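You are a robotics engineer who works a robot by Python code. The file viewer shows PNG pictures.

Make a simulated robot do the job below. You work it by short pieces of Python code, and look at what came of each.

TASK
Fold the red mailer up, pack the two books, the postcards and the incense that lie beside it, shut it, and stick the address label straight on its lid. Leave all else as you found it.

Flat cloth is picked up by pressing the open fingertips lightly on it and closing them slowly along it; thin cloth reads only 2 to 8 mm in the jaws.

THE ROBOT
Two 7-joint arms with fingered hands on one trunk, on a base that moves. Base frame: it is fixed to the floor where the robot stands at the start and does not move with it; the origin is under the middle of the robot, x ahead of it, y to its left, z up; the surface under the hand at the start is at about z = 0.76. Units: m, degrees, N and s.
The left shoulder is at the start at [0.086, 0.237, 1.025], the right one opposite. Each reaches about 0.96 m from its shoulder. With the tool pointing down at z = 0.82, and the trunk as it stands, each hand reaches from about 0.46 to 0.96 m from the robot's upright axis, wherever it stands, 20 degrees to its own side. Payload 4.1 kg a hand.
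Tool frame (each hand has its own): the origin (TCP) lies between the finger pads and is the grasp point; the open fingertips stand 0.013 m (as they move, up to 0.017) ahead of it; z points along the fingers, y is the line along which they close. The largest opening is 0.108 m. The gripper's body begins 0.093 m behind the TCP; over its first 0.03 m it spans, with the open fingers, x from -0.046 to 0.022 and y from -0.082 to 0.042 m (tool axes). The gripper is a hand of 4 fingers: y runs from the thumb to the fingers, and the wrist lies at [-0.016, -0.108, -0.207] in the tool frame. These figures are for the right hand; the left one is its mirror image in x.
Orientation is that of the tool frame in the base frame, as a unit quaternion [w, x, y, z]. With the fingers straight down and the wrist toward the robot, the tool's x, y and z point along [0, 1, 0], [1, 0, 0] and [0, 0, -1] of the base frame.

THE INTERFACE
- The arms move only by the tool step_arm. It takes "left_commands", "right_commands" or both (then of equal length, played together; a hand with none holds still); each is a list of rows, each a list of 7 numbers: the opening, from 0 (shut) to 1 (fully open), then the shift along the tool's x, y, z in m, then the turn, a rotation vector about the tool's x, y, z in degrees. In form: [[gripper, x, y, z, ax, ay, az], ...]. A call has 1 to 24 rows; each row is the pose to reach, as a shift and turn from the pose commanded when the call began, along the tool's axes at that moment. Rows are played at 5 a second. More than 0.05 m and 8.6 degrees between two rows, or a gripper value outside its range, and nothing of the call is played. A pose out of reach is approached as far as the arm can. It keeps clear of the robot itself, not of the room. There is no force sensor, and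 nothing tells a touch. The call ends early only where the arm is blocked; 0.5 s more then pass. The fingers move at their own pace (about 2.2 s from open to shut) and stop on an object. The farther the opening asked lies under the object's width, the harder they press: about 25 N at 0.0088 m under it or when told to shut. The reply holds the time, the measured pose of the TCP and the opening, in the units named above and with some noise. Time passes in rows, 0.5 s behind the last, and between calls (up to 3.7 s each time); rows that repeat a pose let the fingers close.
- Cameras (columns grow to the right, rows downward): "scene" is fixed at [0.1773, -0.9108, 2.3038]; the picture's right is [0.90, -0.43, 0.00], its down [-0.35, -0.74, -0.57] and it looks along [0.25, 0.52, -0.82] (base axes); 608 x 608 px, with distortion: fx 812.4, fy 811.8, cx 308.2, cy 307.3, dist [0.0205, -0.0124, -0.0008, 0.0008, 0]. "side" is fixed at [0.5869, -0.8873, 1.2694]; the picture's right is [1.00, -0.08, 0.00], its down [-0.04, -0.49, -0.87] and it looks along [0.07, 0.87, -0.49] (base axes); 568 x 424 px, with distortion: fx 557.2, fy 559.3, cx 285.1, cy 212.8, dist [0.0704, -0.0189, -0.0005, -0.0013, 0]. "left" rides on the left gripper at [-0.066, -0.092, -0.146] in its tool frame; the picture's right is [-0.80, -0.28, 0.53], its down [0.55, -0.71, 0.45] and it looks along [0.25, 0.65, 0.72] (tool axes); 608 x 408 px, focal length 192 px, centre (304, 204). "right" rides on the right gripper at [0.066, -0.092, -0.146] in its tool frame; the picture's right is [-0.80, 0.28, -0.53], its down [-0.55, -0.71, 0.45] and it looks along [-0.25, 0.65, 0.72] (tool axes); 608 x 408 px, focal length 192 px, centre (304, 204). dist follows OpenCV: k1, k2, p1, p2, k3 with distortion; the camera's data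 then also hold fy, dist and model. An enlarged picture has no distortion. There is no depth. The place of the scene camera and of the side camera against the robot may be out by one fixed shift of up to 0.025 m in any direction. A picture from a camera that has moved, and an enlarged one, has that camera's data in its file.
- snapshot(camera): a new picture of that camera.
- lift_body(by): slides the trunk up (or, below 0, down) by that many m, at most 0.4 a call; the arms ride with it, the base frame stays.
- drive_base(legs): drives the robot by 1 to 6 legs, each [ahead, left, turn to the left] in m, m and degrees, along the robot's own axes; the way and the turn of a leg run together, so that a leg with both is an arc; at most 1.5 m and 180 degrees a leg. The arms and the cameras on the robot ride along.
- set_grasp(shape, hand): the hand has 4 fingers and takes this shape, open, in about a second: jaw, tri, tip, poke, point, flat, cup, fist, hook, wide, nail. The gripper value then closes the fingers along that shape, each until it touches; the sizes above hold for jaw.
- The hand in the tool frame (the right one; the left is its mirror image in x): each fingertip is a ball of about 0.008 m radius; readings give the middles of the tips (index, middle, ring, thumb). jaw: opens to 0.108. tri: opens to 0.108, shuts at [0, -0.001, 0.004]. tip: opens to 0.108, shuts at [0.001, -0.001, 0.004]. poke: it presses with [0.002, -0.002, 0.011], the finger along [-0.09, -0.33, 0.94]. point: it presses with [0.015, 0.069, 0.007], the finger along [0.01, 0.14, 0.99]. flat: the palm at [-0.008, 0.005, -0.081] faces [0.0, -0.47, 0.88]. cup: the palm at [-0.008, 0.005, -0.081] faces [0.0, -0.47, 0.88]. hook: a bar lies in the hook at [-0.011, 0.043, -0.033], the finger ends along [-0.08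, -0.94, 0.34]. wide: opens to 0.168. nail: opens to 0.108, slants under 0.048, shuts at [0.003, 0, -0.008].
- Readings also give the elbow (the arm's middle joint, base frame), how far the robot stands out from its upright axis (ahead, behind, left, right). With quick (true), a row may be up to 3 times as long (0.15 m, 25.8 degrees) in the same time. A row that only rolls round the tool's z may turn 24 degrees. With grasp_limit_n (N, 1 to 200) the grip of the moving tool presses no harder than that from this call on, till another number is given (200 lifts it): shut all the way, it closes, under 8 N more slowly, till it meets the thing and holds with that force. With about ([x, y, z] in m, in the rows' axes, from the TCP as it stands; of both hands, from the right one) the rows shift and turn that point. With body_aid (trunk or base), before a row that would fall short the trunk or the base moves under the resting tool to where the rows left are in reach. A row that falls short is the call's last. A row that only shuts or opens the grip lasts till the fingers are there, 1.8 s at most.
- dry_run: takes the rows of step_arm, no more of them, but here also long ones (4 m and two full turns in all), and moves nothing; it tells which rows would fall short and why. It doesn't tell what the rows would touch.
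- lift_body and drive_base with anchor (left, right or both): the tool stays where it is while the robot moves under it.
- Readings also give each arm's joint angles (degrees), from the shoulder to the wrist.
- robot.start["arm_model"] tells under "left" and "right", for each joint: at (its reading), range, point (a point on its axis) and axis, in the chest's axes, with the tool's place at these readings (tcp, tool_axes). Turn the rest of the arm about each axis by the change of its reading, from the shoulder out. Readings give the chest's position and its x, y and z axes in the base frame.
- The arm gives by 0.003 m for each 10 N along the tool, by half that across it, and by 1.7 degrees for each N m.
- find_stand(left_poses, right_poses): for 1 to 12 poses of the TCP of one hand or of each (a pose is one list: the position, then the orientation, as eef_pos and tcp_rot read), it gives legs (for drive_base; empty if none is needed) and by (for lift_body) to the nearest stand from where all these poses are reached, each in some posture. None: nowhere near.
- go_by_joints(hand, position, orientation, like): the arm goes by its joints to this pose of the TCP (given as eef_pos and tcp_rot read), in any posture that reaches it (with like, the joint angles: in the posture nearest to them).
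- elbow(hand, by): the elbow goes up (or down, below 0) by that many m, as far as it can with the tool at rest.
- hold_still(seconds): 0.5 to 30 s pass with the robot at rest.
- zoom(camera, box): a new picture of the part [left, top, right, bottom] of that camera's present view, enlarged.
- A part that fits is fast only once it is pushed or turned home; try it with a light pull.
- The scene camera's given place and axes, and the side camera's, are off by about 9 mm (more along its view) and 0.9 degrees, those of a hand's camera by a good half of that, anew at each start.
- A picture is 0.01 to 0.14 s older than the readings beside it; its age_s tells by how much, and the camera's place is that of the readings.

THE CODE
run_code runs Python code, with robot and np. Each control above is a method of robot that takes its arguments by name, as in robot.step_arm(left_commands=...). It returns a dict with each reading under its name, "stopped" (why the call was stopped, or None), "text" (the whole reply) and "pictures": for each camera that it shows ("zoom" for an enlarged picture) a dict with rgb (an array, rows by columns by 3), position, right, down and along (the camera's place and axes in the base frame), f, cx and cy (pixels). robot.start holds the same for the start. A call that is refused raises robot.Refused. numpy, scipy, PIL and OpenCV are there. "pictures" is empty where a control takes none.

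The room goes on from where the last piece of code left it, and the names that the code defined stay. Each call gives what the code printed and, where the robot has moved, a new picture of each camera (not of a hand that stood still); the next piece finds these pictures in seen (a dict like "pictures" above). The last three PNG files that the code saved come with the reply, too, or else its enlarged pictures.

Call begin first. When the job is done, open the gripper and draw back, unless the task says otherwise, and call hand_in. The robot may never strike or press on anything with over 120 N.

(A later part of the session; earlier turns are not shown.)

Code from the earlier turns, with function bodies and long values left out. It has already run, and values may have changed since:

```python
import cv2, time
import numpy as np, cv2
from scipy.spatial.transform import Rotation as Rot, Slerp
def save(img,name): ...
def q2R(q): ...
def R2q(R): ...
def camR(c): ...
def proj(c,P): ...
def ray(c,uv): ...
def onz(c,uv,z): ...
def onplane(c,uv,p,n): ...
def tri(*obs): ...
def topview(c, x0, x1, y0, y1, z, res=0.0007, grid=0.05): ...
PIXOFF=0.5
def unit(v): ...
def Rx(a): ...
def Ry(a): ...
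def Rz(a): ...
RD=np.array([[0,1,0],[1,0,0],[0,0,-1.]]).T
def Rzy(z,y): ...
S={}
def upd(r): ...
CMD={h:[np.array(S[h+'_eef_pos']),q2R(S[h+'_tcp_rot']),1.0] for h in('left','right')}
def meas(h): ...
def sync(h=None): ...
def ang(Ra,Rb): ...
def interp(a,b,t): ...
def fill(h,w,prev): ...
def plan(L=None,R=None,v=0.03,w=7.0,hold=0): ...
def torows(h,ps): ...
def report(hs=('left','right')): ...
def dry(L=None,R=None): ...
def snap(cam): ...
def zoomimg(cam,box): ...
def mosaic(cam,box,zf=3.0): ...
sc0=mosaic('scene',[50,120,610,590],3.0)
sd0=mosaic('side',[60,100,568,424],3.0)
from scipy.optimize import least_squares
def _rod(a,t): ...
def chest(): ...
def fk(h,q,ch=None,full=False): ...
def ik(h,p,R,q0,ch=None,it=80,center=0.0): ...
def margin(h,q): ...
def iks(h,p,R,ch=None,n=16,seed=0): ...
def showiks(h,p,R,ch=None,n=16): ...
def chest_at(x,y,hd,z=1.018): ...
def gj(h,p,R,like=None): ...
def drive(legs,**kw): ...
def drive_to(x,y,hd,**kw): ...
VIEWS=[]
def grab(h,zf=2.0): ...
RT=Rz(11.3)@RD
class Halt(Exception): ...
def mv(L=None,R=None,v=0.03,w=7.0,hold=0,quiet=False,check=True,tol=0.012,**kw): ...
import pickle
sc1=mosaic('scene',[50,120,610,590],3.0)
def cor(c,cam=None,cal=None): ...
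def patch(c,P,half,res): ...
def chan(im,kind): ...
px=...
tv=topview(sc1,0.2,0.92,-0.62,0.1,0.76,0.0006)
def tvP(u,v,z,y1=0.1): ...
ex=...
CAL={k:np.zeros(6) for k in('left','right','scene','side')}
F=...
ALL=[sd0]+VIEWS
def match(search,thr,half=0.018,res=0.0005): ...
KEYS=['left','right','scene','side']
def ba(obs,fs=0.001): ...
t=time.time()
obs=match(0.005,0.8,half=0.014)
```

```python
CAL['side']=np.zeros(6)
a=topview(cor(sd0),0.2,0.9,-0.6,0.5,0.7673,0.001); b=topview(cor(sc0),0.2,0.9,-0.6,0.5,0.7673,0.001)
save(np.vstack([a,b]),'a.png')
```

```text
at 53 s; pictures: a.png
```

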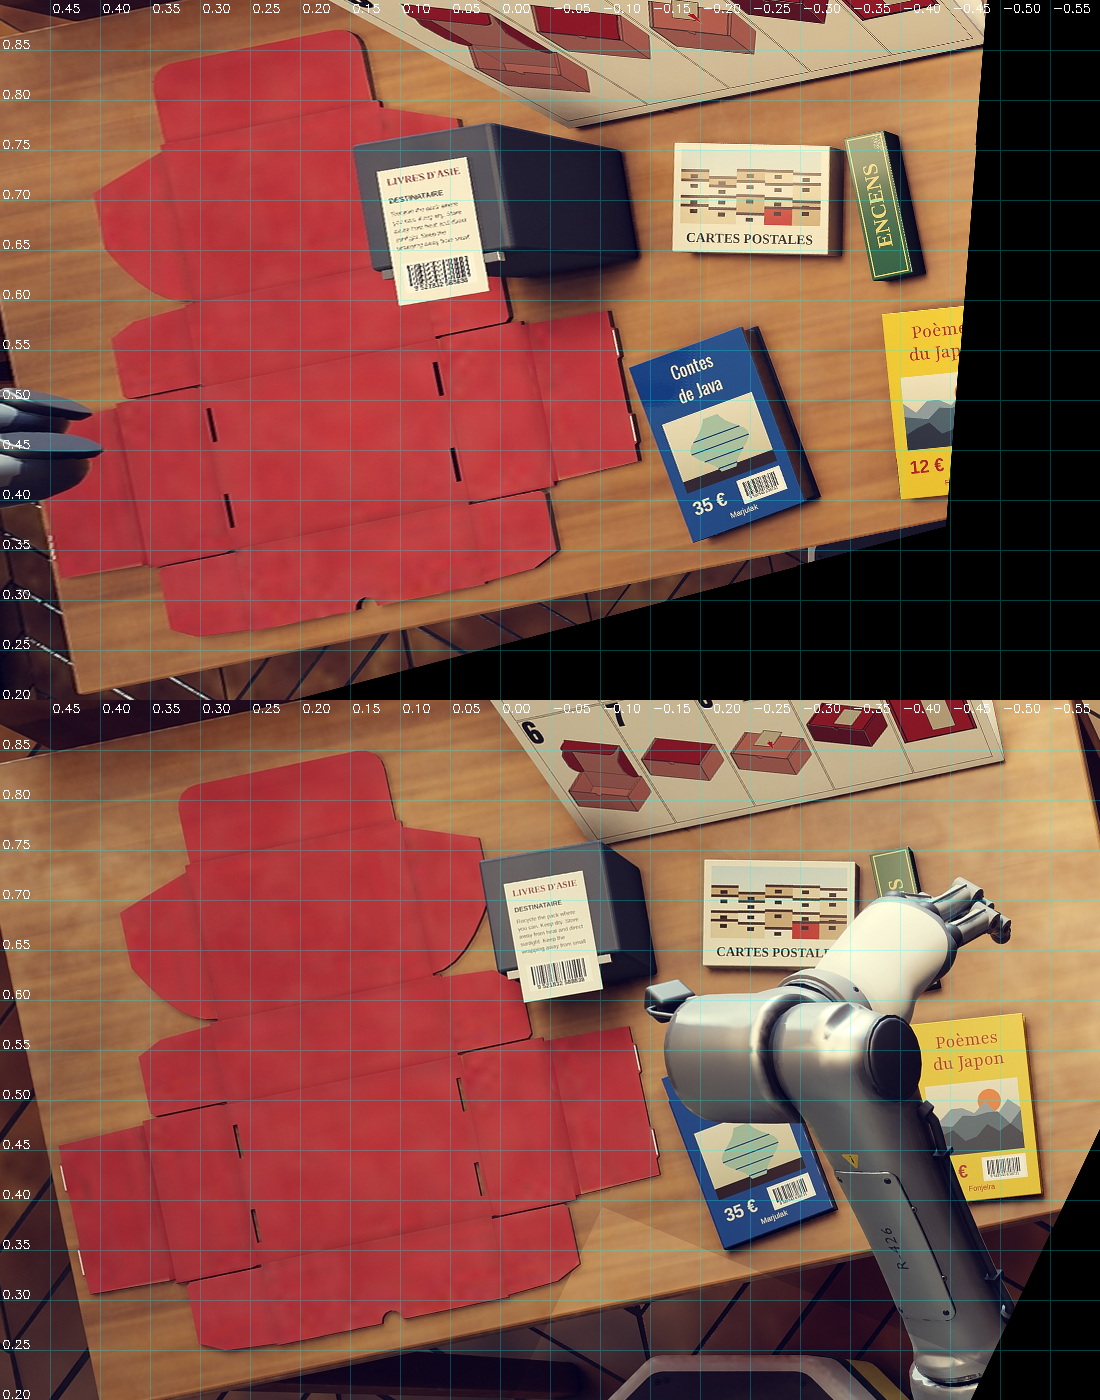

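```python
CAL['side'][:3]=camR(sd0).T@np.array([-0.015,-0.023,0])
for j,f in enumerate(F): f['ref']=sc1 if 39<=j<=52 else sc0
F=[f for j,f in enumerate(F) if j not in(12,54)]
def match(search,thr,half=0.018,res=0.0005):
    obs=[]; cs=[cor(v) for v in ALL]
    for j,f in enumerate(F):
        ref=cor(f['ref']); P0=onz(ref,f['uv'],f['P'][2])
        T,_=patch(ref,P0,half,res); T=chan(T,f['kind'])
        for i,c in enumerate(cs):
            I,ok=patch(c,f['P'],half+search,res)
            if not ok: continue
            m=cv2.matchTemplate(chan(I,f['kind']),T,cv2.TM_CCOEFF_NORMED); _,mx,_,(u,v)=cv2.minMaxLoc(m)
            if mx<thr or u in(0,m.shape[1]-1) or v in(0,m.shape[0]-1): continue
            du=0.5*(m[v,u-1]-m[v,u+1])/(m[v,u-1]-2*m[v,u]+m[v,u+1]-1e-9); dv=0.5*(m[v-1,u]-m[v+1,u])/(m[v-1,u]-2*m[v,u]+m[v+1,u]-1e-9)
            n=(m.shape[0]-1)/2; Q=f['P']+np.array([-(v+dv-n)*res,-(u+du-n)*res,0])
            obs.append((j,i,proj(c,Q),mx))
    return obs
obs=match(0.014,0.72); ba(obs,0.003)
obs=match(0.006,0.75); ba(obs,0.001)
obs=match(0.004,0.8,half=0.014); o=ba(obs,0.0007)
for k in KEYS: print(k,CAL[k][:3]*1000,np.degrees(CAL[k][3:]))
for j,f in enumerate(F): print(j,f['kind'],f['P'],sum(1 for o in obs if o[0]==j),end=' | ')
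pickle.dump(CAL,open('cal.pkl','wb'))
```

```text
487 {0: (42, 0.42), 3: (31, 0.69), 4: (35, 0.85), 5: (19, 0.68), 7: (43, 1.15), 8: (28, 1.0), 10: (30, 2.21), 11: (16, 0.48), 12: (27, 0.68), 13: (40, 0.9), 14: (32, 0.61), 16: (29, 0.89), 15: (18, 0.45), 1: (29, 1.11), 2: (27, 1.09), 6: (17, 0.43), 9: (24, 0.81), -1: (53, 0.32)}
469 {0: (38, 0.33), 3: (31, 0.84), 4: (34, 0.81), 5: (19, 0.54), 7: (42, 1.15), 8: (26, 0.87), 10: (29, 2.26), 11: (16, 0.33), 13: (40, 0.99), 14: (31, 0.45), 16: (28, 0.79), 12: (25, 0.54), 15: (17, 0.44), 1: (28, 1.14), 2: (25, 1.1), 6: (17, 0.39), 9: (23, 0.81), -1: (53, 0.26)}
469 {0: (39, 0.29), 3: (32, 0.85), 4: (37, 0.56), 5: (19, 0.43), 7: (44, 1.01), 8: (28, 0.82), 10: (26, 2.21), 11: (16, 0.28), 13: (38, 1.16), 14: (32, 0.29), 16: (27, 0.82), 12: (25, 0.61), 15: (17, 0.22), 1: (27, 0.93), 2: (25, 1.17), 6: (15, 0.41), 9: (22, 0.74), -1: (53, 0.21)}
left [-3.152  -3.3017 -5.5502] [ 0.0787 -0.0657 -0.1415]
right [ 2.7301 -5.6321 -1.3882] [-0.5371  1.0012  0.6609]
scene [-0.7436 15.2101 26.206 ] [-0.6936  0.4452 -0.2099]
side [-10.6212   9.346   -7.4467] [-0.0637 -0.2829 -0.1627]
0 blank [0.6873 0.379  0.7682] 11 | 1 blank [0.7343 0.3143 0.7678] 11 | 2 blank [0.7781 0.0982 0.7673] 14 | 3 blank [0.7616 0.0209 0.7682] 11 | 4 blank [0.5426 0.3608 0.7681] 12 | 5 blank [0.485  0.3488 0.7674] 11 | 6 blank [0.5758 0.289  0.7669] 12 | 7 blank [ 0.5644 -0.0322  0.7679] 14 | 8 blank [0.4539 0.4411 0.7676] 7 | 9 blank [0.3069 0.41   0.7674] 6 | 10 blank [0.4787 0.357  0.7671] 11 | 11 blank [0.3178 0.3238 0.7679] 9 | 12 blank [0.3154 0.3124 0.7679] 9 | 13 blank [0.2853 0.1072 0.7675] 7 | 14 blank [ 0.3372 -0.0806  0.7686] 6 | 15 blank [ 0.3943 -0.0682  0.7685] 10 | 16 blank [ 0.4259 -0.1599  0.7678] 9 | 17 blank [ 0.5732 -0.1296  0.7686] 13 | 18 blank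 [ 0.5615 -0.0426  0.7679] 14 | 19 blank [ 0.403  -0.0774  0.7685] 10 | 20 blank [0.4753 0.2654 0.7673] 9 | 21 blank [0.4436 0.2589 0.7672] 7 | 22 blank [0.3902 0.2476 0.7673] 7 | 23 blank [0.3588 0.2403 0.7674] 7 | 24 blank [0.5208 0.0411 0.7677] 11 | 25 blank [0.4904 0.0354 0.7675] 11 | 26 blank [0.4372 0.024  0.7677] 8 | 27 blank [0.4056 0.0176 0.7675] 8 | 28 blank [ 0.3043 -0.0083  0.7672] 6 | 29 blank [0.8449 0.1418 0.7689] 13 | 30 blank [0.8042 0.3134 0.7688] 11 | 31 blank [0.6259 0.0586 0.7675] 13 | 32 blank [0.5805 0.285  0.767 ] 12 | 33 tex [ 0.6837 -0.066   0.8419] 12 | 34 tex [ 0.6903 -0.1099  0.842 ] 11 | 35 tex [ 0.6006 -0.0827  0.8422] 11 | 36 tex [ 0.609  -0.1211  0.8423] 10 | 37 tex [ 0.667  -0.077   0.8419] 13 | 38 tex [ 0.6483 -0.23    0.7806] 8 | 39 tex [ 0.6442 -0.3389  0.7804] 5 | 40 tex [ 0.6658 -0.3102  0.7805] 8 | 41 tex [ 0.7032 -0.2298  0.7804] 8 | 42 tex [ 0.7019 -0.336   0.7806] 5 | 43 tex [ 0.7089 -0.3998  0.7819] 4 | 44 tex [ 0.6428 -0.415   0.7814] 6 | 45 tex [ 0.554  -0.4477  0.7796] 6 | 46 tex [ 0.5397 -0.4967  0.7794] 2 | 47 tex [ 0.4992 -0.4926  0.7794] 4 | 48 tex [ 0.4262 -0.4535  0.78  ] 4 | 49 tex [ 0.4321 -0.5082  0.78  ] 2 | 50 tex [ 0.5157 -0.2154  0.7804] 8 | 51 tex [ 0.4927 -0.2841  0.7805] 9 | 52 tex [ 0.4089 -0.296   0.7808] 3 |
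at 53 s; pictures: none, as the robot has not moved
```

```python
lib6=r'''
TO=np.array([0.4401,0.1411,0.765]); TR=Rz(11.7)
def w2t(p): return TR.T@(np.array(p,float)-TO)
def t2w(p): return TR@np.array(p,float)+TO
def meas(h): return w2t(S[h+'_eef_pos']),TR.T@q2R(S[h+'_tcp_rot'])
def chest(): return w2t(S['chest position']),TR.T@np.array(S['chest axes']).T
def cor(c,cam=None):
    cam=cam or c['cam']; x=CAL[cam]; R=camR(c); d=dict(c)
    R2=TR.T@R@Rot.from_rotvec(x[3:]).as_matrix(); d['position']=w2t(np.array(c['position'])+R@x[:3])
    d['right'],d['down'],d['along']=R2.T; d['cam']=cam; return d
def gj(h,p,R,like=None):
    kw={} if like is None else {'like':[float(x) for x in like]}
    r=upd(robot.go_by_joints(hand=h,position=[float(x) for x in t2w(p)],orientation=[float(x) for x in R2q(TR@R)],**kw))
    if r['stopped']: print('STOPPED',r['stopped']); sync(h)
    else: CMD[h][0]=np.array(p,float); CMD[h][1]=R
    report([h]); return r
def cam(name): return cor(snap(name),name)
def zoomat(name,P,rad):
    # enlarged picture round the 3D point P, rad metres to each side
    c0=cam(name); uv=proj(c0,np.array(P,float)); d=(np.array(P)-c0['position'])@c0['along']
    H,W=c0['rgb'].shape[:2]; hw=max(min(rad*c0['f']/d,W/2),W/12); hh=hw*H/W
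    u=np.clip(uv[0],hw,W-hw); v=np.clip(uv[1],hh,H-hh)
    return cor(zoomimg(name,[u-hw,v-hh,u+hw,v+hh]),name)
def scaled(c,s):
    d=dict(c); d['rgb']=cv2.resize(c['rgb'],None,fx=s,fy=s,interpolation=cv2.INTER_CUBIC)
    for k in('f','cx','cy','fy'):
        if k in d: d[k]=d[k]*s
    return d
def tips(h):
    p,R=meas(h); return p+np.array(S[h+'_fingertips'])@R.T
def shape(h,s):
    r=upd(robot.set_grasp(shape=s,hand=h)); CMD[h][2]=1.0; print(h,s,r['stopped'],S[h+'_grip_width'],S[h+'_fingertips'])
def wait(t=0.6): upd(robot.hold_still(seconds=t))
'''
open('lib6.py','w').write(lib6); exec(lib6)
for h in CMD: CMD[h][0]=w2t(CMD[h][0]); CMD[h][1]=TR.T@CMD[h][1]
report()
sc2=mosaic('scene',[50,150,400,450],5.0)
save(topview(cor(sc2),-0.2,0.45,-0.34,0.34,0.0025,0.0005),'a.png')
save(topview(cor(sc1),-0.25,0.55,-0.85,0.4,0.0,0.001),'b.png')
```

```text
left p [0.0441 0.3061 0.114 ] err mm [ 1.1 -0.4 -1. ] rot err 0.2 w 0.1077 q [49.3, 58.8, -25.2, 115.1, 76.7, -80.8, 10.5]
  right p [-0.1866 -0.4624  0.2344] err mm [ 1.2  0.3 -0.6] rot err 0.3 w 0.1078 q [62.3, 131.6, -55.2, 122.4, 127.7, -50.8, -11.4]
at 53 s; pictures: a.png, b.png
```

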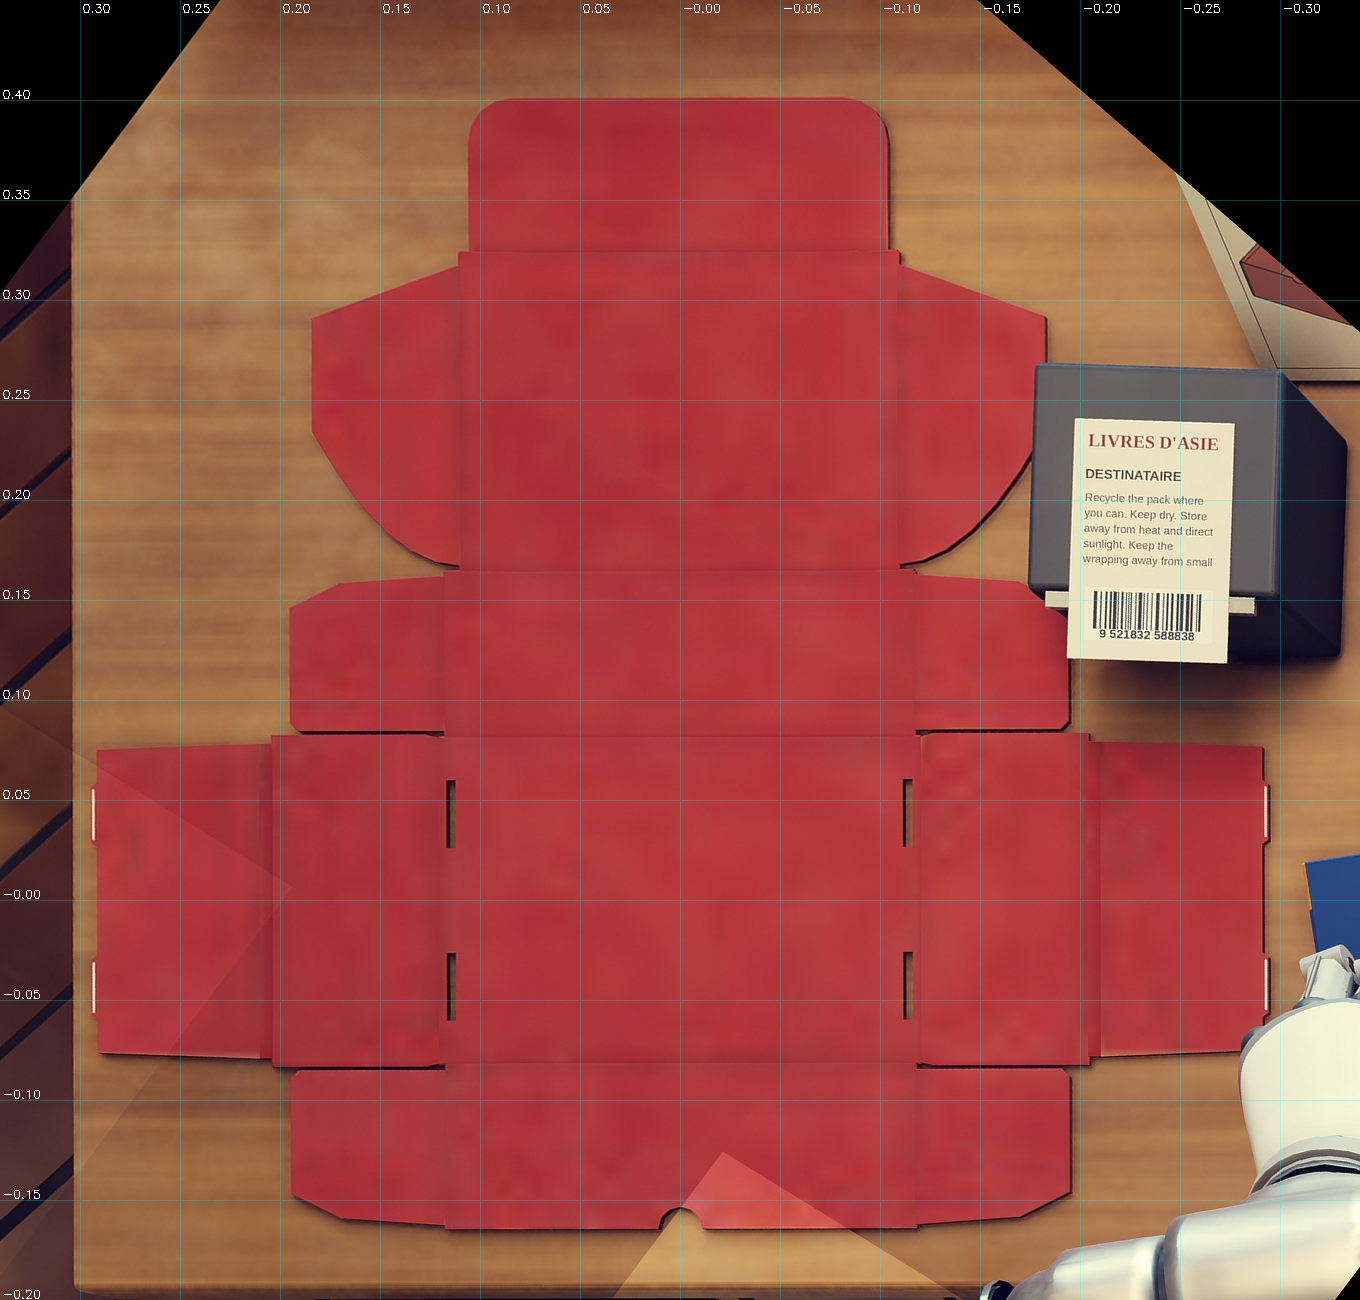

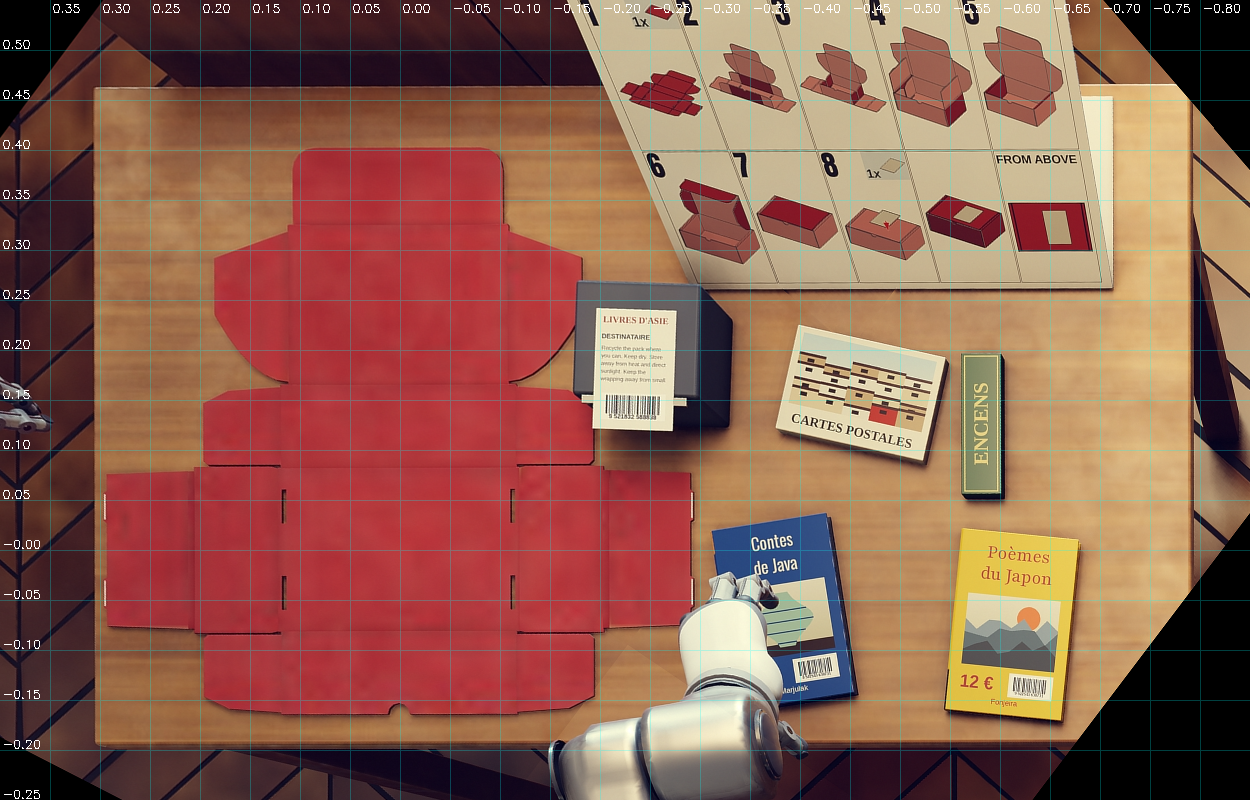

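```python
def planeview(c,p,a,b,ra,rb,res=0.0004,grid=0.02):
    # picture: right = a, down = b
    A=np.arange(ra[0],ra[1],res); B=np.arange(rb[0],rb[1],res)
    P=np.array(p)+A[None,:,None]*np.array(a)+B[:,None,None]*np.array(b)
    uv=proj(c,P).astype(np.float32); dep=(P-c['position'])@c['along']; uv[dep<0.01]=-10
    im=cv2.remap(c['rgb'],uv[...,0]-PIXOFF,uv[...,1]-PIXOFF,cv2.INTER_CUBIC); H,W=im.shape[:2]
    if grid:
        ov=im.copy()
        for x in np.arange(np.ceil(ra[0]/grid)*grid,ra[1],grid):
            r=int(round((x-ra[0])/res)); cv2.line(ov,(r,0),(r,H),(0,255,255),1)
        for y in np.arange(np.ceil(rb[0]/grid)*grid,rb[1],grid):
            r=int(round((y-rb[0])/res)); cv2.line(ov,(0,r),(W,r),(0,255,255),1)
        im=cv2.addWeighted(im,0.75,ov,0.25,0)
        for x in np.arange(np.ceil(ra[0]/grid)*grid,ra[1],grid): cv2.putText(im,'%d'%round(x*1000),(int(round((x-ra[0])/res))+2,12),0,0.35,(255,255,255),1)
        for y in np.arange(np.ceil(rb[0]/grid)*grid,rb[1],grid): cv2.putText(im,'%d'%round(y*1000),(2,int(round((y-rb[0])/res))-2),0,0.35,(255,255,255),1)
    return im
mv(R=[([-0.32,-0.55,0.2],RD)])
mv(L=[([0.0,0.25,0.2],RD),([0.0,0.0,0.17],Rx(-15)@RD)])
def handpic(h='left'):
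    p,R=meas(h); c=zoomat('side',p+R@np.array([0,0,-0.07]),0.2)
    im=planeview(c,p,R[:,1],R[:,2],(-0.14,0.14),(-0.2,0.03),0.0006)
    for t in S[h+'_fingertips']: cv2.circle(im,(int((t[1]+0.14)/0.0006),int((t[2]+0.2)/0.0006)),13,(255,255,0),1)
    return im
ims=[]
for s,g in[('jaw',1),('jaw',0),('tip',0),('nail',0.4),('nail',0),('poke',1),('point',1),('flat',1),('hook',1)]:
    shape('left',s)
    if g<1: mv(L=[(None,None,g)],hold=4,quiet=True); print('   ',g,S['left_grip_width'],S['left_fingertips'])
    im=handpic(); cv2.putText(im,'%s %.1f'%(s,g),(300,40),0,0.7,(255,255,0),2); ims.append(im)
save(np.vstack([np.hstack(ims[i:i+3]) for i in(0,3,6)]),'a.png')
```

```text
DRY (rows from 0 of 6): right hand would fall short: row 6 (row 6: joint 2 at its end (1 is at the shoulder); short by 0.004 m and 0.0 degrees; another posture of the arm reaches the last pose; with body_aid the robot looks for a place from which the rows are in reach)
right fingertips at the last pose, as now bent (base frame): [[0.296, -0.441, 0.961], [0.301, -0.46, 0.961], [0.305, -0.477, 0.965], [0.18, -0.482, 0.963]]
Traceback (most recent call last):
  File "code20", line 18, in <module>
    mv(R=[([-0.32,-0.55,0.2],RD)])
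    ~~^^^^^^^^^^^^^^^^^^^^^^^^^^^^
Halt: dry run
at 53 s; pictures: scene, side
```

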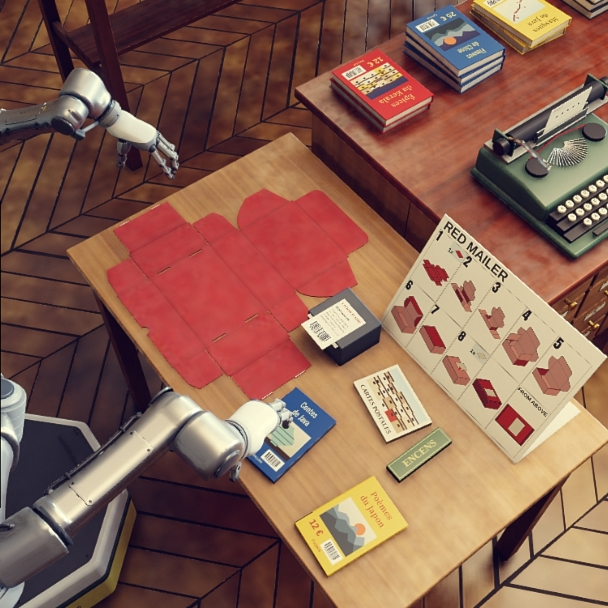

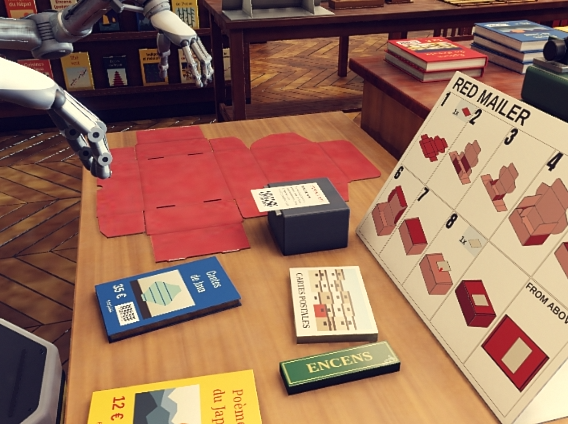

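```python
mv(R=[([-0.27,-0.48,0.2],Rz(10)@RD)])
mv(L=[([0.0,0.25,0.2],RD),([0.02,0.0,0.14],Rx(15)@RD)])
def handpic(h='left'):
    p,R=meas(h); c=zoomat('side',p+R@np.array([0,0,-0.07]),0.2)
    im=planeview(c,p,R[:,1],R[:,2],(-0.14,0.14),(-0.2,0.03),0.0006)
    for t in S[h+'_fingertips']: cv2.circle(im,(int((t[1]+0.14)/0.0006),int((t[2]+0.2)/0.0006)),13,(255,255,0),1)
    return im
ims=[]
for s,g in[('jaw',1),('jaw',0),('tip',0),('nail',0.4),('nail',0),('poke',1),('point',1),('flat',1),('hook',1)]:
    shape('left',s)
    if g<1: mv(L=[(None,None,g)],hold=4,quiet=True); print('   ',g,S['left_grip_width'],S['left_fingertips'])
    im=handpic(); cv2.putText(im,'%s %.1f'%(s,g),(300,40),0,0.7,(255,255,0),2); ims.append(im)
save(np.vstack([np.hstack(ims[i:i+3]) for i in(0,3,6)]),'a.png')
```

```text
right p [-0.2695 -0.4799  0.2003] err mm [0.5 0.1 0.3] rot err 0.3 w 0.1078 q [62.6, 145.9, -66.3, 132.2, 128.8, -41.4, -12.3]
  left p [ 0.0199 -0.0026  0.1408] err mm [-0.1 -2.6  0.8] rot err 0.4 w 0.1077 q [98.5, 25.8, -78.2, 104.4, 63.4, -102.1, 92.0]
left jaw None 0.1077 [[-0.0096, 0.0606, 0.0035], [0.0097, 0.0616, 0.0035], [0.0283, 0.062, 0.0003], [0.0081, -0.0604, 0.0021]]
left jaw None 0.1077 [[-0.0096, 0.0606, 0.0035], [0.0097, 0.0616, 0.0035], [0.0283, 0.062, 0.0003], [0.0081, -0.0604, 0.0021]]
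    0 0.0 [[-0.0084, 0.0067, 0.0044], [0.0106, -0.0041, -0.0004], [0.0268, 0.0037, -0.0001], [-0.003, 0.0008, 0.0017]]
left tip None 0.1008 [[-0.0024, 0.0589, 0.0041], [0.0104, -0.006, -0.0476], [0.0273, -0.0078, -0.0589], [0.0068, -0.0552, 0.0032]]
    0 0.0 [[-0.0034, 0.0011, 0.0038], [0.0106, -0.0043, -0.0586], [0.0275, -0.008, -0.0656], [-0.0015, -0.0081, 0.0038]]
left nail None 0.1003 [[-0.0005, 0.0548, 0.005], [0.0083, -0.0056, -0.0516], [0.0267, -0.0085, -0.0597], [0.007, -0.0554, 0.0036]]
    0.4 0.041 [[-0.0001, 0.0291, -0.0076], [0.0092, -0.005, -0.0505], [0.0267, -0.0085, -0.0597], [0.0016, -0.0286, -0.0098]]
left nail None 0.0855 [[0.001, 0.0486, 0.0041], [0.0092, -0.005, -0.0505], [0.0267, -0.0085, -0.0597], [0.006, -0.0505, 0.0029]]
    0 0.0001 [[-0.004, 0.0033, -0.0083], [0.0093, -0.004, -0.0596], [0.0273, -0.007, -0.0669], [-0.0034, -0.0069, -0.0105]]
left poke None 0.0001 [[-0.0026, 0.0069, 0.0044], [0.0094, -0.0041, -0.0459], [0.0261, -0.0073, -0.0551], [-0.0066, 0.0007, -0.0422]]
left point None 0.0001 [[-0.0149, 0.0673, 0.0007], [0.0097, -0.008, -0.0567], [0.0273, -0.0109, -0.0618], [-0.0118, 0.0358, -0.0286]]
left flat None 0.0001 [[-0.0124, 0.1003, -0.0214], [0.0125, 0.1071, -0.0126], [0.0351, 0.0961, -0.0159], [-0.0139, 0.0518, -0.0278]]
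left hook None 0.04 [[-0.009, 0.0521, -0.0117], [0.0107, 0.0449, -0.0092], [0.0296, 0.0386, -0.016], [-0.0135, 0.0469, -0.0252]]
at 85 s; pictures: scene, right, left, side, a.png
```

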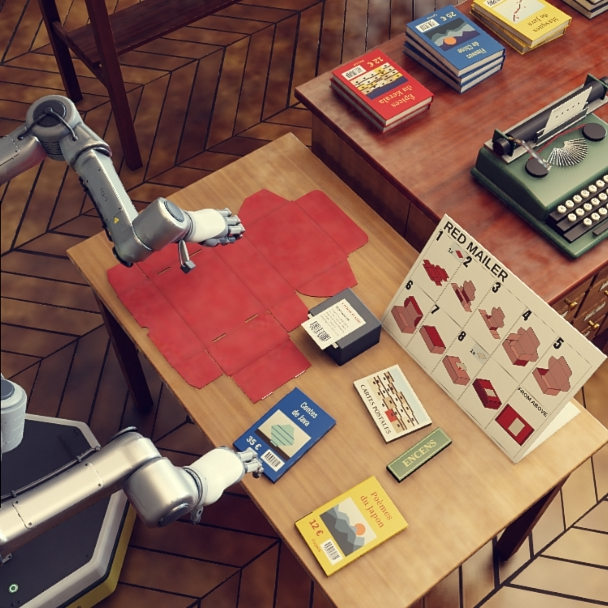

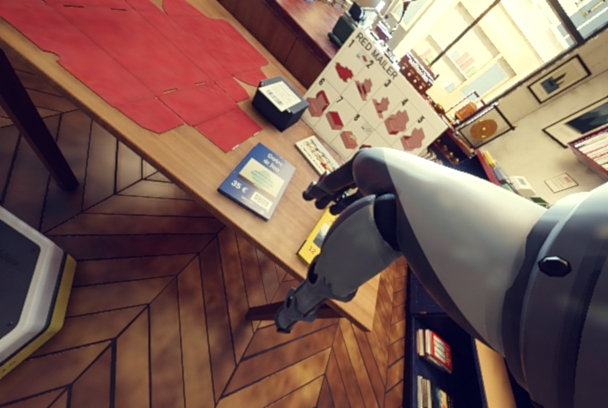

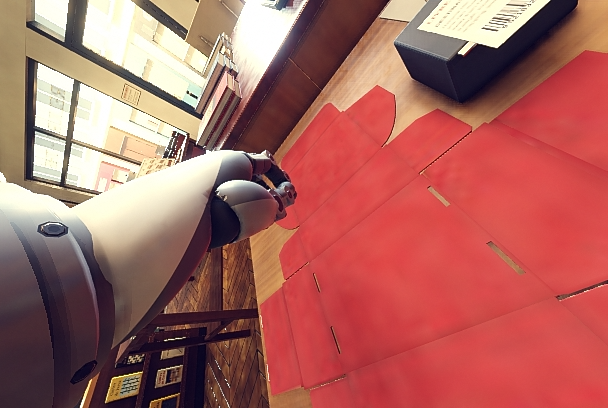

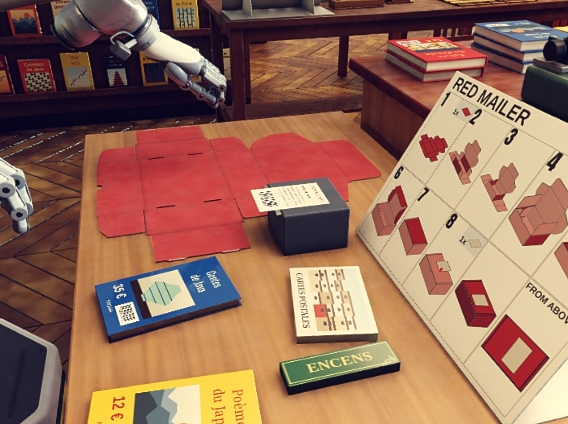

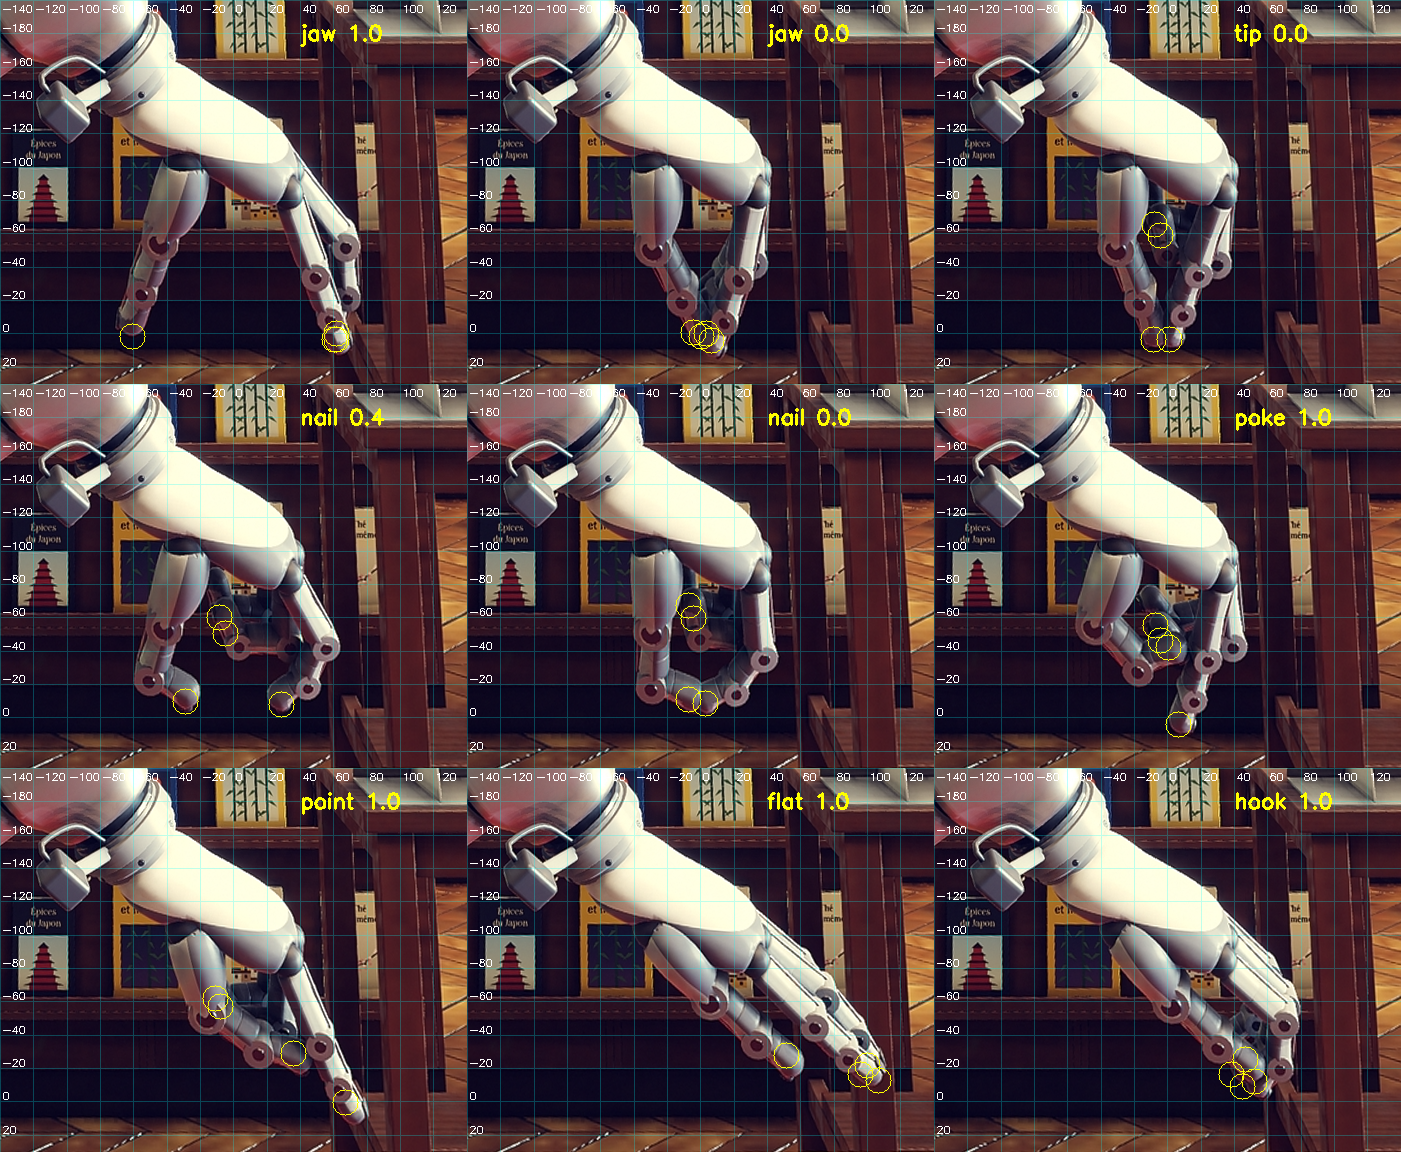

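```python
shape('left','nail'); mv(L=[([0.02,0.0,0.12],Rx(25)@RD,0.42)],hold=5); print(S['left_grip_width'],S['left_fingertips'])
p,R=meas('left'); c=zoomat('side',p+R@np.array([0,0,-0.02]),0.05)
im=planeview(c,p,R[:,1],R[:,2],(-0.07,0.07),(-0.06,0.02),0.00012,0.01)
for t in S['left_fingertips']: cv2.circle(im,(int((t[1]+0.07)/0.00012),int((t[2]+0.06)/0.00012)),int(0.008/0.00012),(255,255,0),1)
save(im,'a.png')
c=zoomat('left',p+R@np.array([0,0,-0.01]),0.05); save(scaled(c,1.5)['rgb'],'b.png')
c=zoomat('side',[-0.02,-0.29,0],0.05); save(scaled(c,2)['rgb'],'c.png')
```

```text
left nail None 0.0983 [[-0.0002, 0.0585, 0.0026], [0.0096, -0.002, -0.0456], [0.0275, -0.0069, -0.0543], [0.0065, -0.0559, 0.0035]]
  left p [ 0.0189 -0.0025  0.121 ] err mm [-1.1 -2.5  1. ] rot err 0.1 w 0.0456 q [103.1, 21.4, -86.2, 100.2, 66.4, -102.8, 90.4]
0.0456 [[-0.0006, 0.0286, -0.0088], [0.0089, -0.0039, -0.0509], [0.0271, -0.0065, -0.0591], [0.0008, -0.0312, -0.0084]]
at 88 s; pictures: scene, left, side, a.png, b.png, c.png
```

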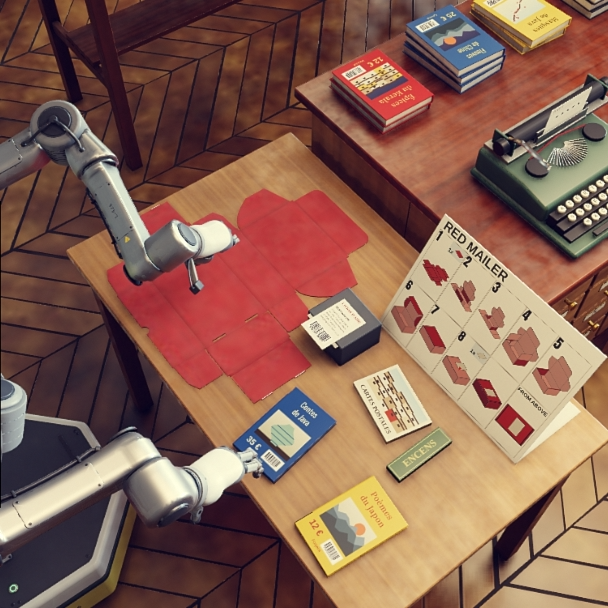

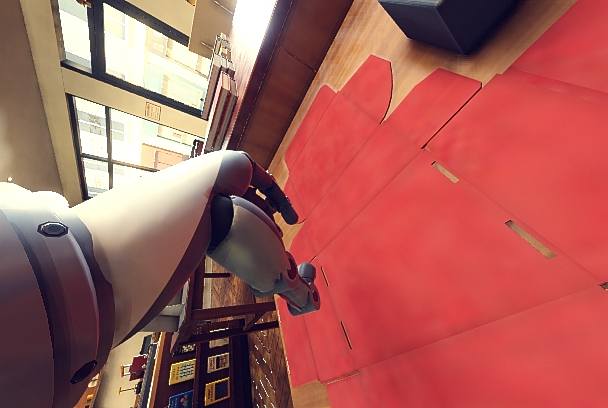

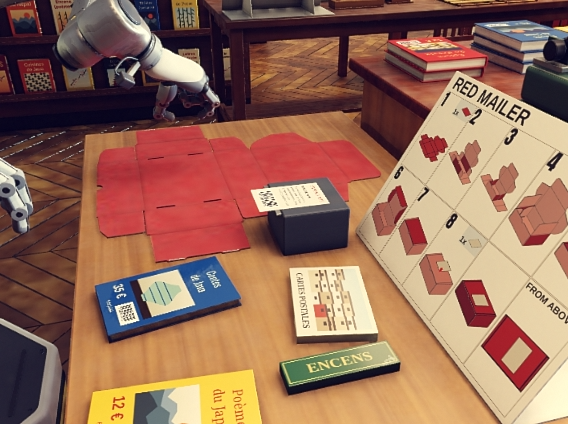

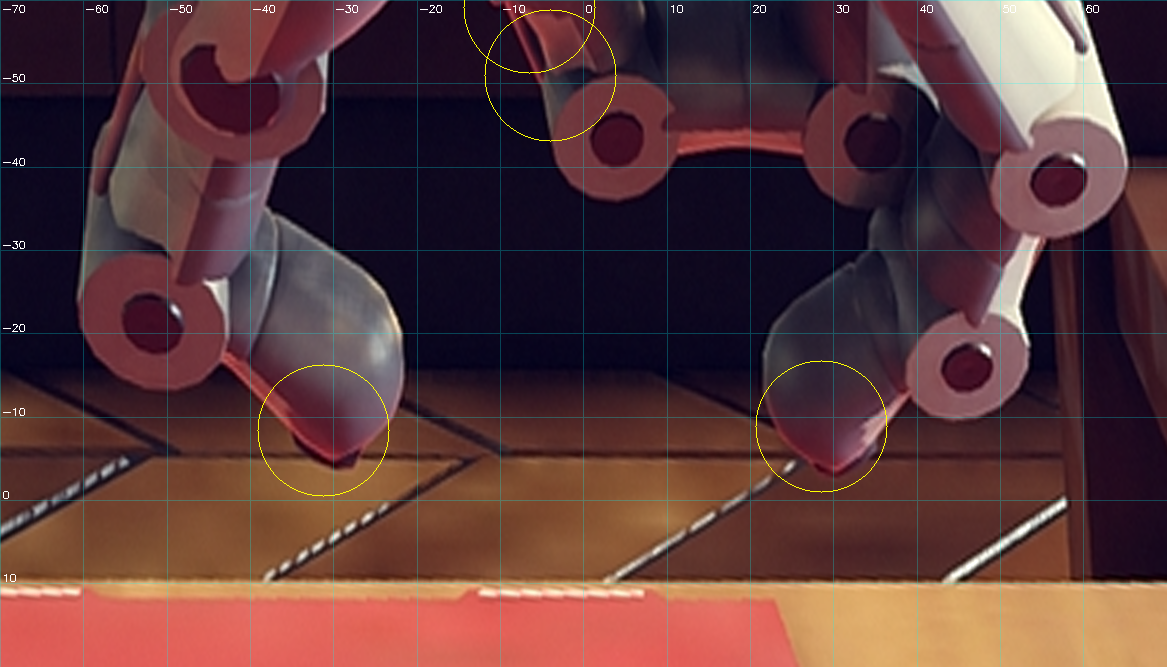

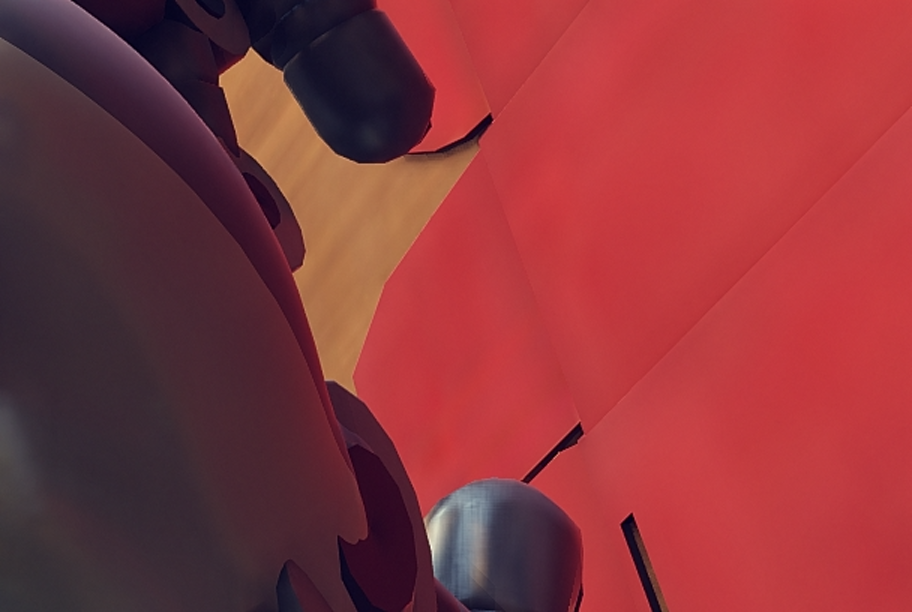

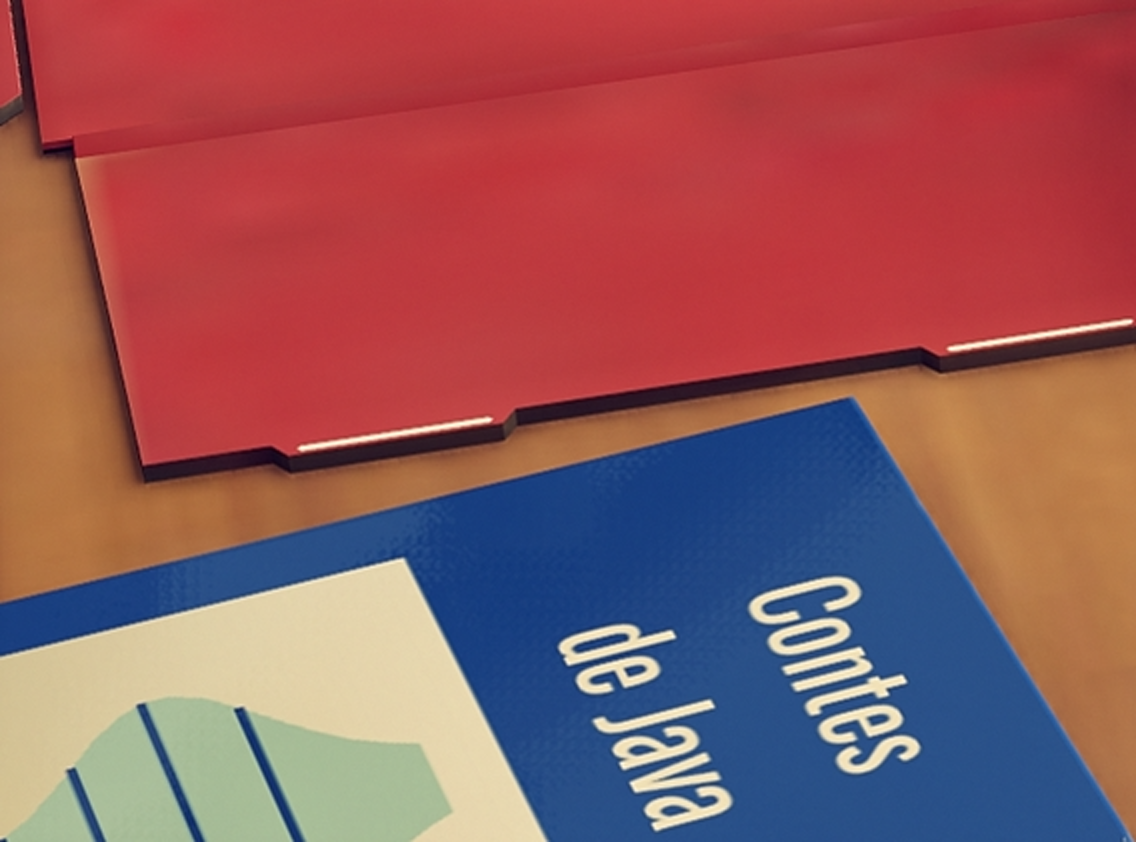

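```python
shape('left','poke')
mv(L=[([0.0,0.06,0.04],Rz(-45)@RD,1.0)],hold=2)
for z in np.arange(0.020,0.007,-0.001):
    mv(L=[([0.0,0.06,z],)],hold=1,quiet=True,check=False)
    p,R=meas('left'); print('%.4f'%z,p,'%.1f'%((p[2]-z)*1000),S['left_fingertips'][0],tips('left')[0])
    if p[2]-z>0.0035: break
```

```text
left poke None 0.0 [[-0.0024, 0.0048, 0.0058], [0.0101, -0.0036, -0.0449], [0.0274, -0.0069, -0.0558], [-0.0065, 0.001, -0.0402]]
  left p [-0.0012  0.059   0.041 ] err mm [-1.2 -1.   1. ] rot err 0.2 w 0.0 q [82.3, 48.9, -81.8, 120.5, 55.2, -55.6, 56.8]
0.0200 [-0.0022  0.0587  0.0208] 0.8 [-0.0016, 0.0011, 0.0033] [-0.0026  0.0568  0.0175]
0.0190 [-0.0025  0.0601  0.0184] -0.6 [-0.0016, 0.0011, 0.0033] [-0.0028  0.0582  0.0151]
0.0180 [-0.0018  0.0596  0.0192] 1.2 [-0.0016, 0.0011, 0.0033] [-0.0022  0.0577  0.0159]
0.0170 [-0.0023  0.0598  0.0161] -0.9 [-0.0016, 0.0011, 0.0033] [-0.0027  0.0579  0.0128]
0.0160 [-0.0014  0.0596  0.0161] 0.1 [-0.0016, 0.0011, 0.0033] [-0.0018  0.0577  0.0128]
0.0150 [-0.0014  0.0601  0.0156] 0.6 [-0.0016, 0.0011, 0.0033] [-0.0018  0.0582  0.0123]
0.0140 [-0.0012  0.0612  0.015 ] 1.0 [-0.0016, 0.0011, 0.0033] [-0.0016  0.0593  0.0117]
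0.0130 [-0.0012  0.0601  0.0136] 0.6 [-0.0016, 0.0011, 0.0033] [-0.0016  0.0582  0.0103]
0.0120 [-0.001   0.0615  0.0133] 1.3 [-0.0016, 0.0011, 0.0033] [-0.0013  0.0596  0.01  ]
0.0110 [-0.0019  0.0603  0.0103] -0.7 [-0.0016, 0.0011, 0.0033] [-0.0022  0.0584  0.007 ]
0.0100 [0.0001 0.0611 0.0109] 0.9 [-0.0016, 0.0011, 0.0033] [-0.0002  0.0592  0.0076]
0.0090 [-0.001   0.0604  0.0098] 0.8 [-0.0016, 0.0011, 0.0033] [-0.0013  0.0585  0.0065]
0.0080 [-0.001   0.0604  0.0098] 1.8 [-0.0016, 0.0011, 0.0033] [-0.0013  0.0585  0.0065]
at 100 s; pictures: scene, left, side
```

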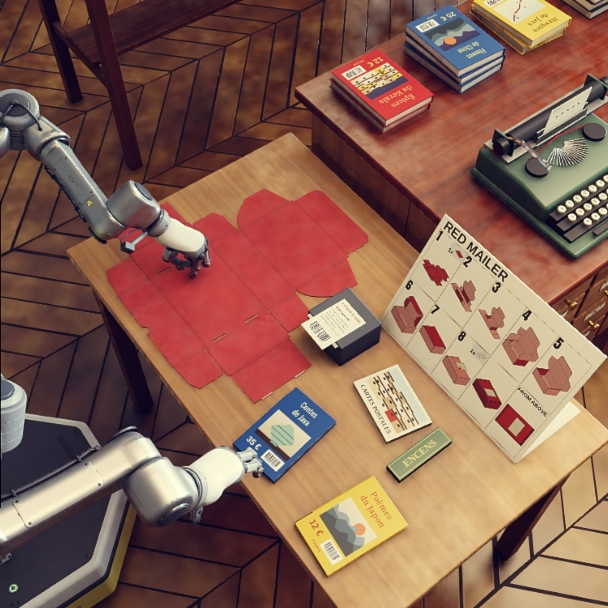

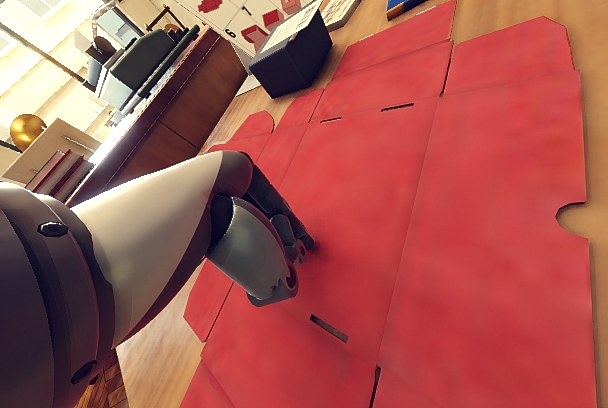

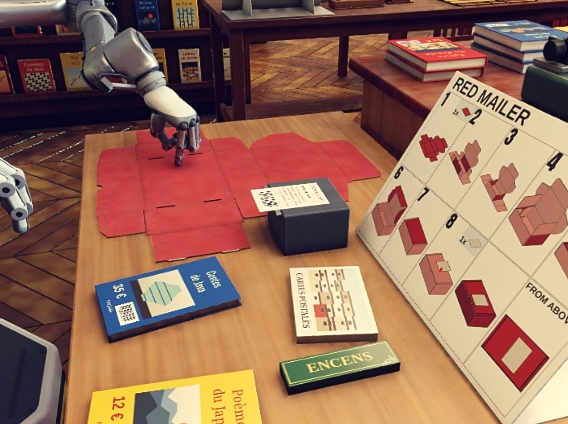

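```python
for z in np.arange(0.007,0.0005,-0.001):
    mv(L=[([0.0,0.06,z],)],hold=1,quiet=True,check=False)
    p,R=meas('left'); print('%.4f'%z,p,'%.1f'%((p[2]-z)*1000),S['left_fingertips'][0],tips('left')[0],'%.2f'%ang(R,CMD['left'][1]))
    if p[2]-z>0.004: break
c=zoomat('side',[0,0.06,0.01],0.05); save(scaled(c,1.5)['rgb'],'c.png')
```

```text
0.0070 [-0.0003  0.059   0.0098] 2.8 [-0.0019, -0.0004, 0.0032] [-0.002   0.0579  0.0066] 0.39
0.0060 [-0.0002  0.059   0.0098] 3.8 [-0.0019, -0.0004, 0.0032] [-0.0019  0.0579  0.0066] 0.44
0.0050 [0.     0.0589 0.0098] 4.8 [-0.0031, -0.0005, 0.0027] [-0.0025  0.0571  0.0071] 0.46
at 102 s; pictures: scene, side, c.png
```

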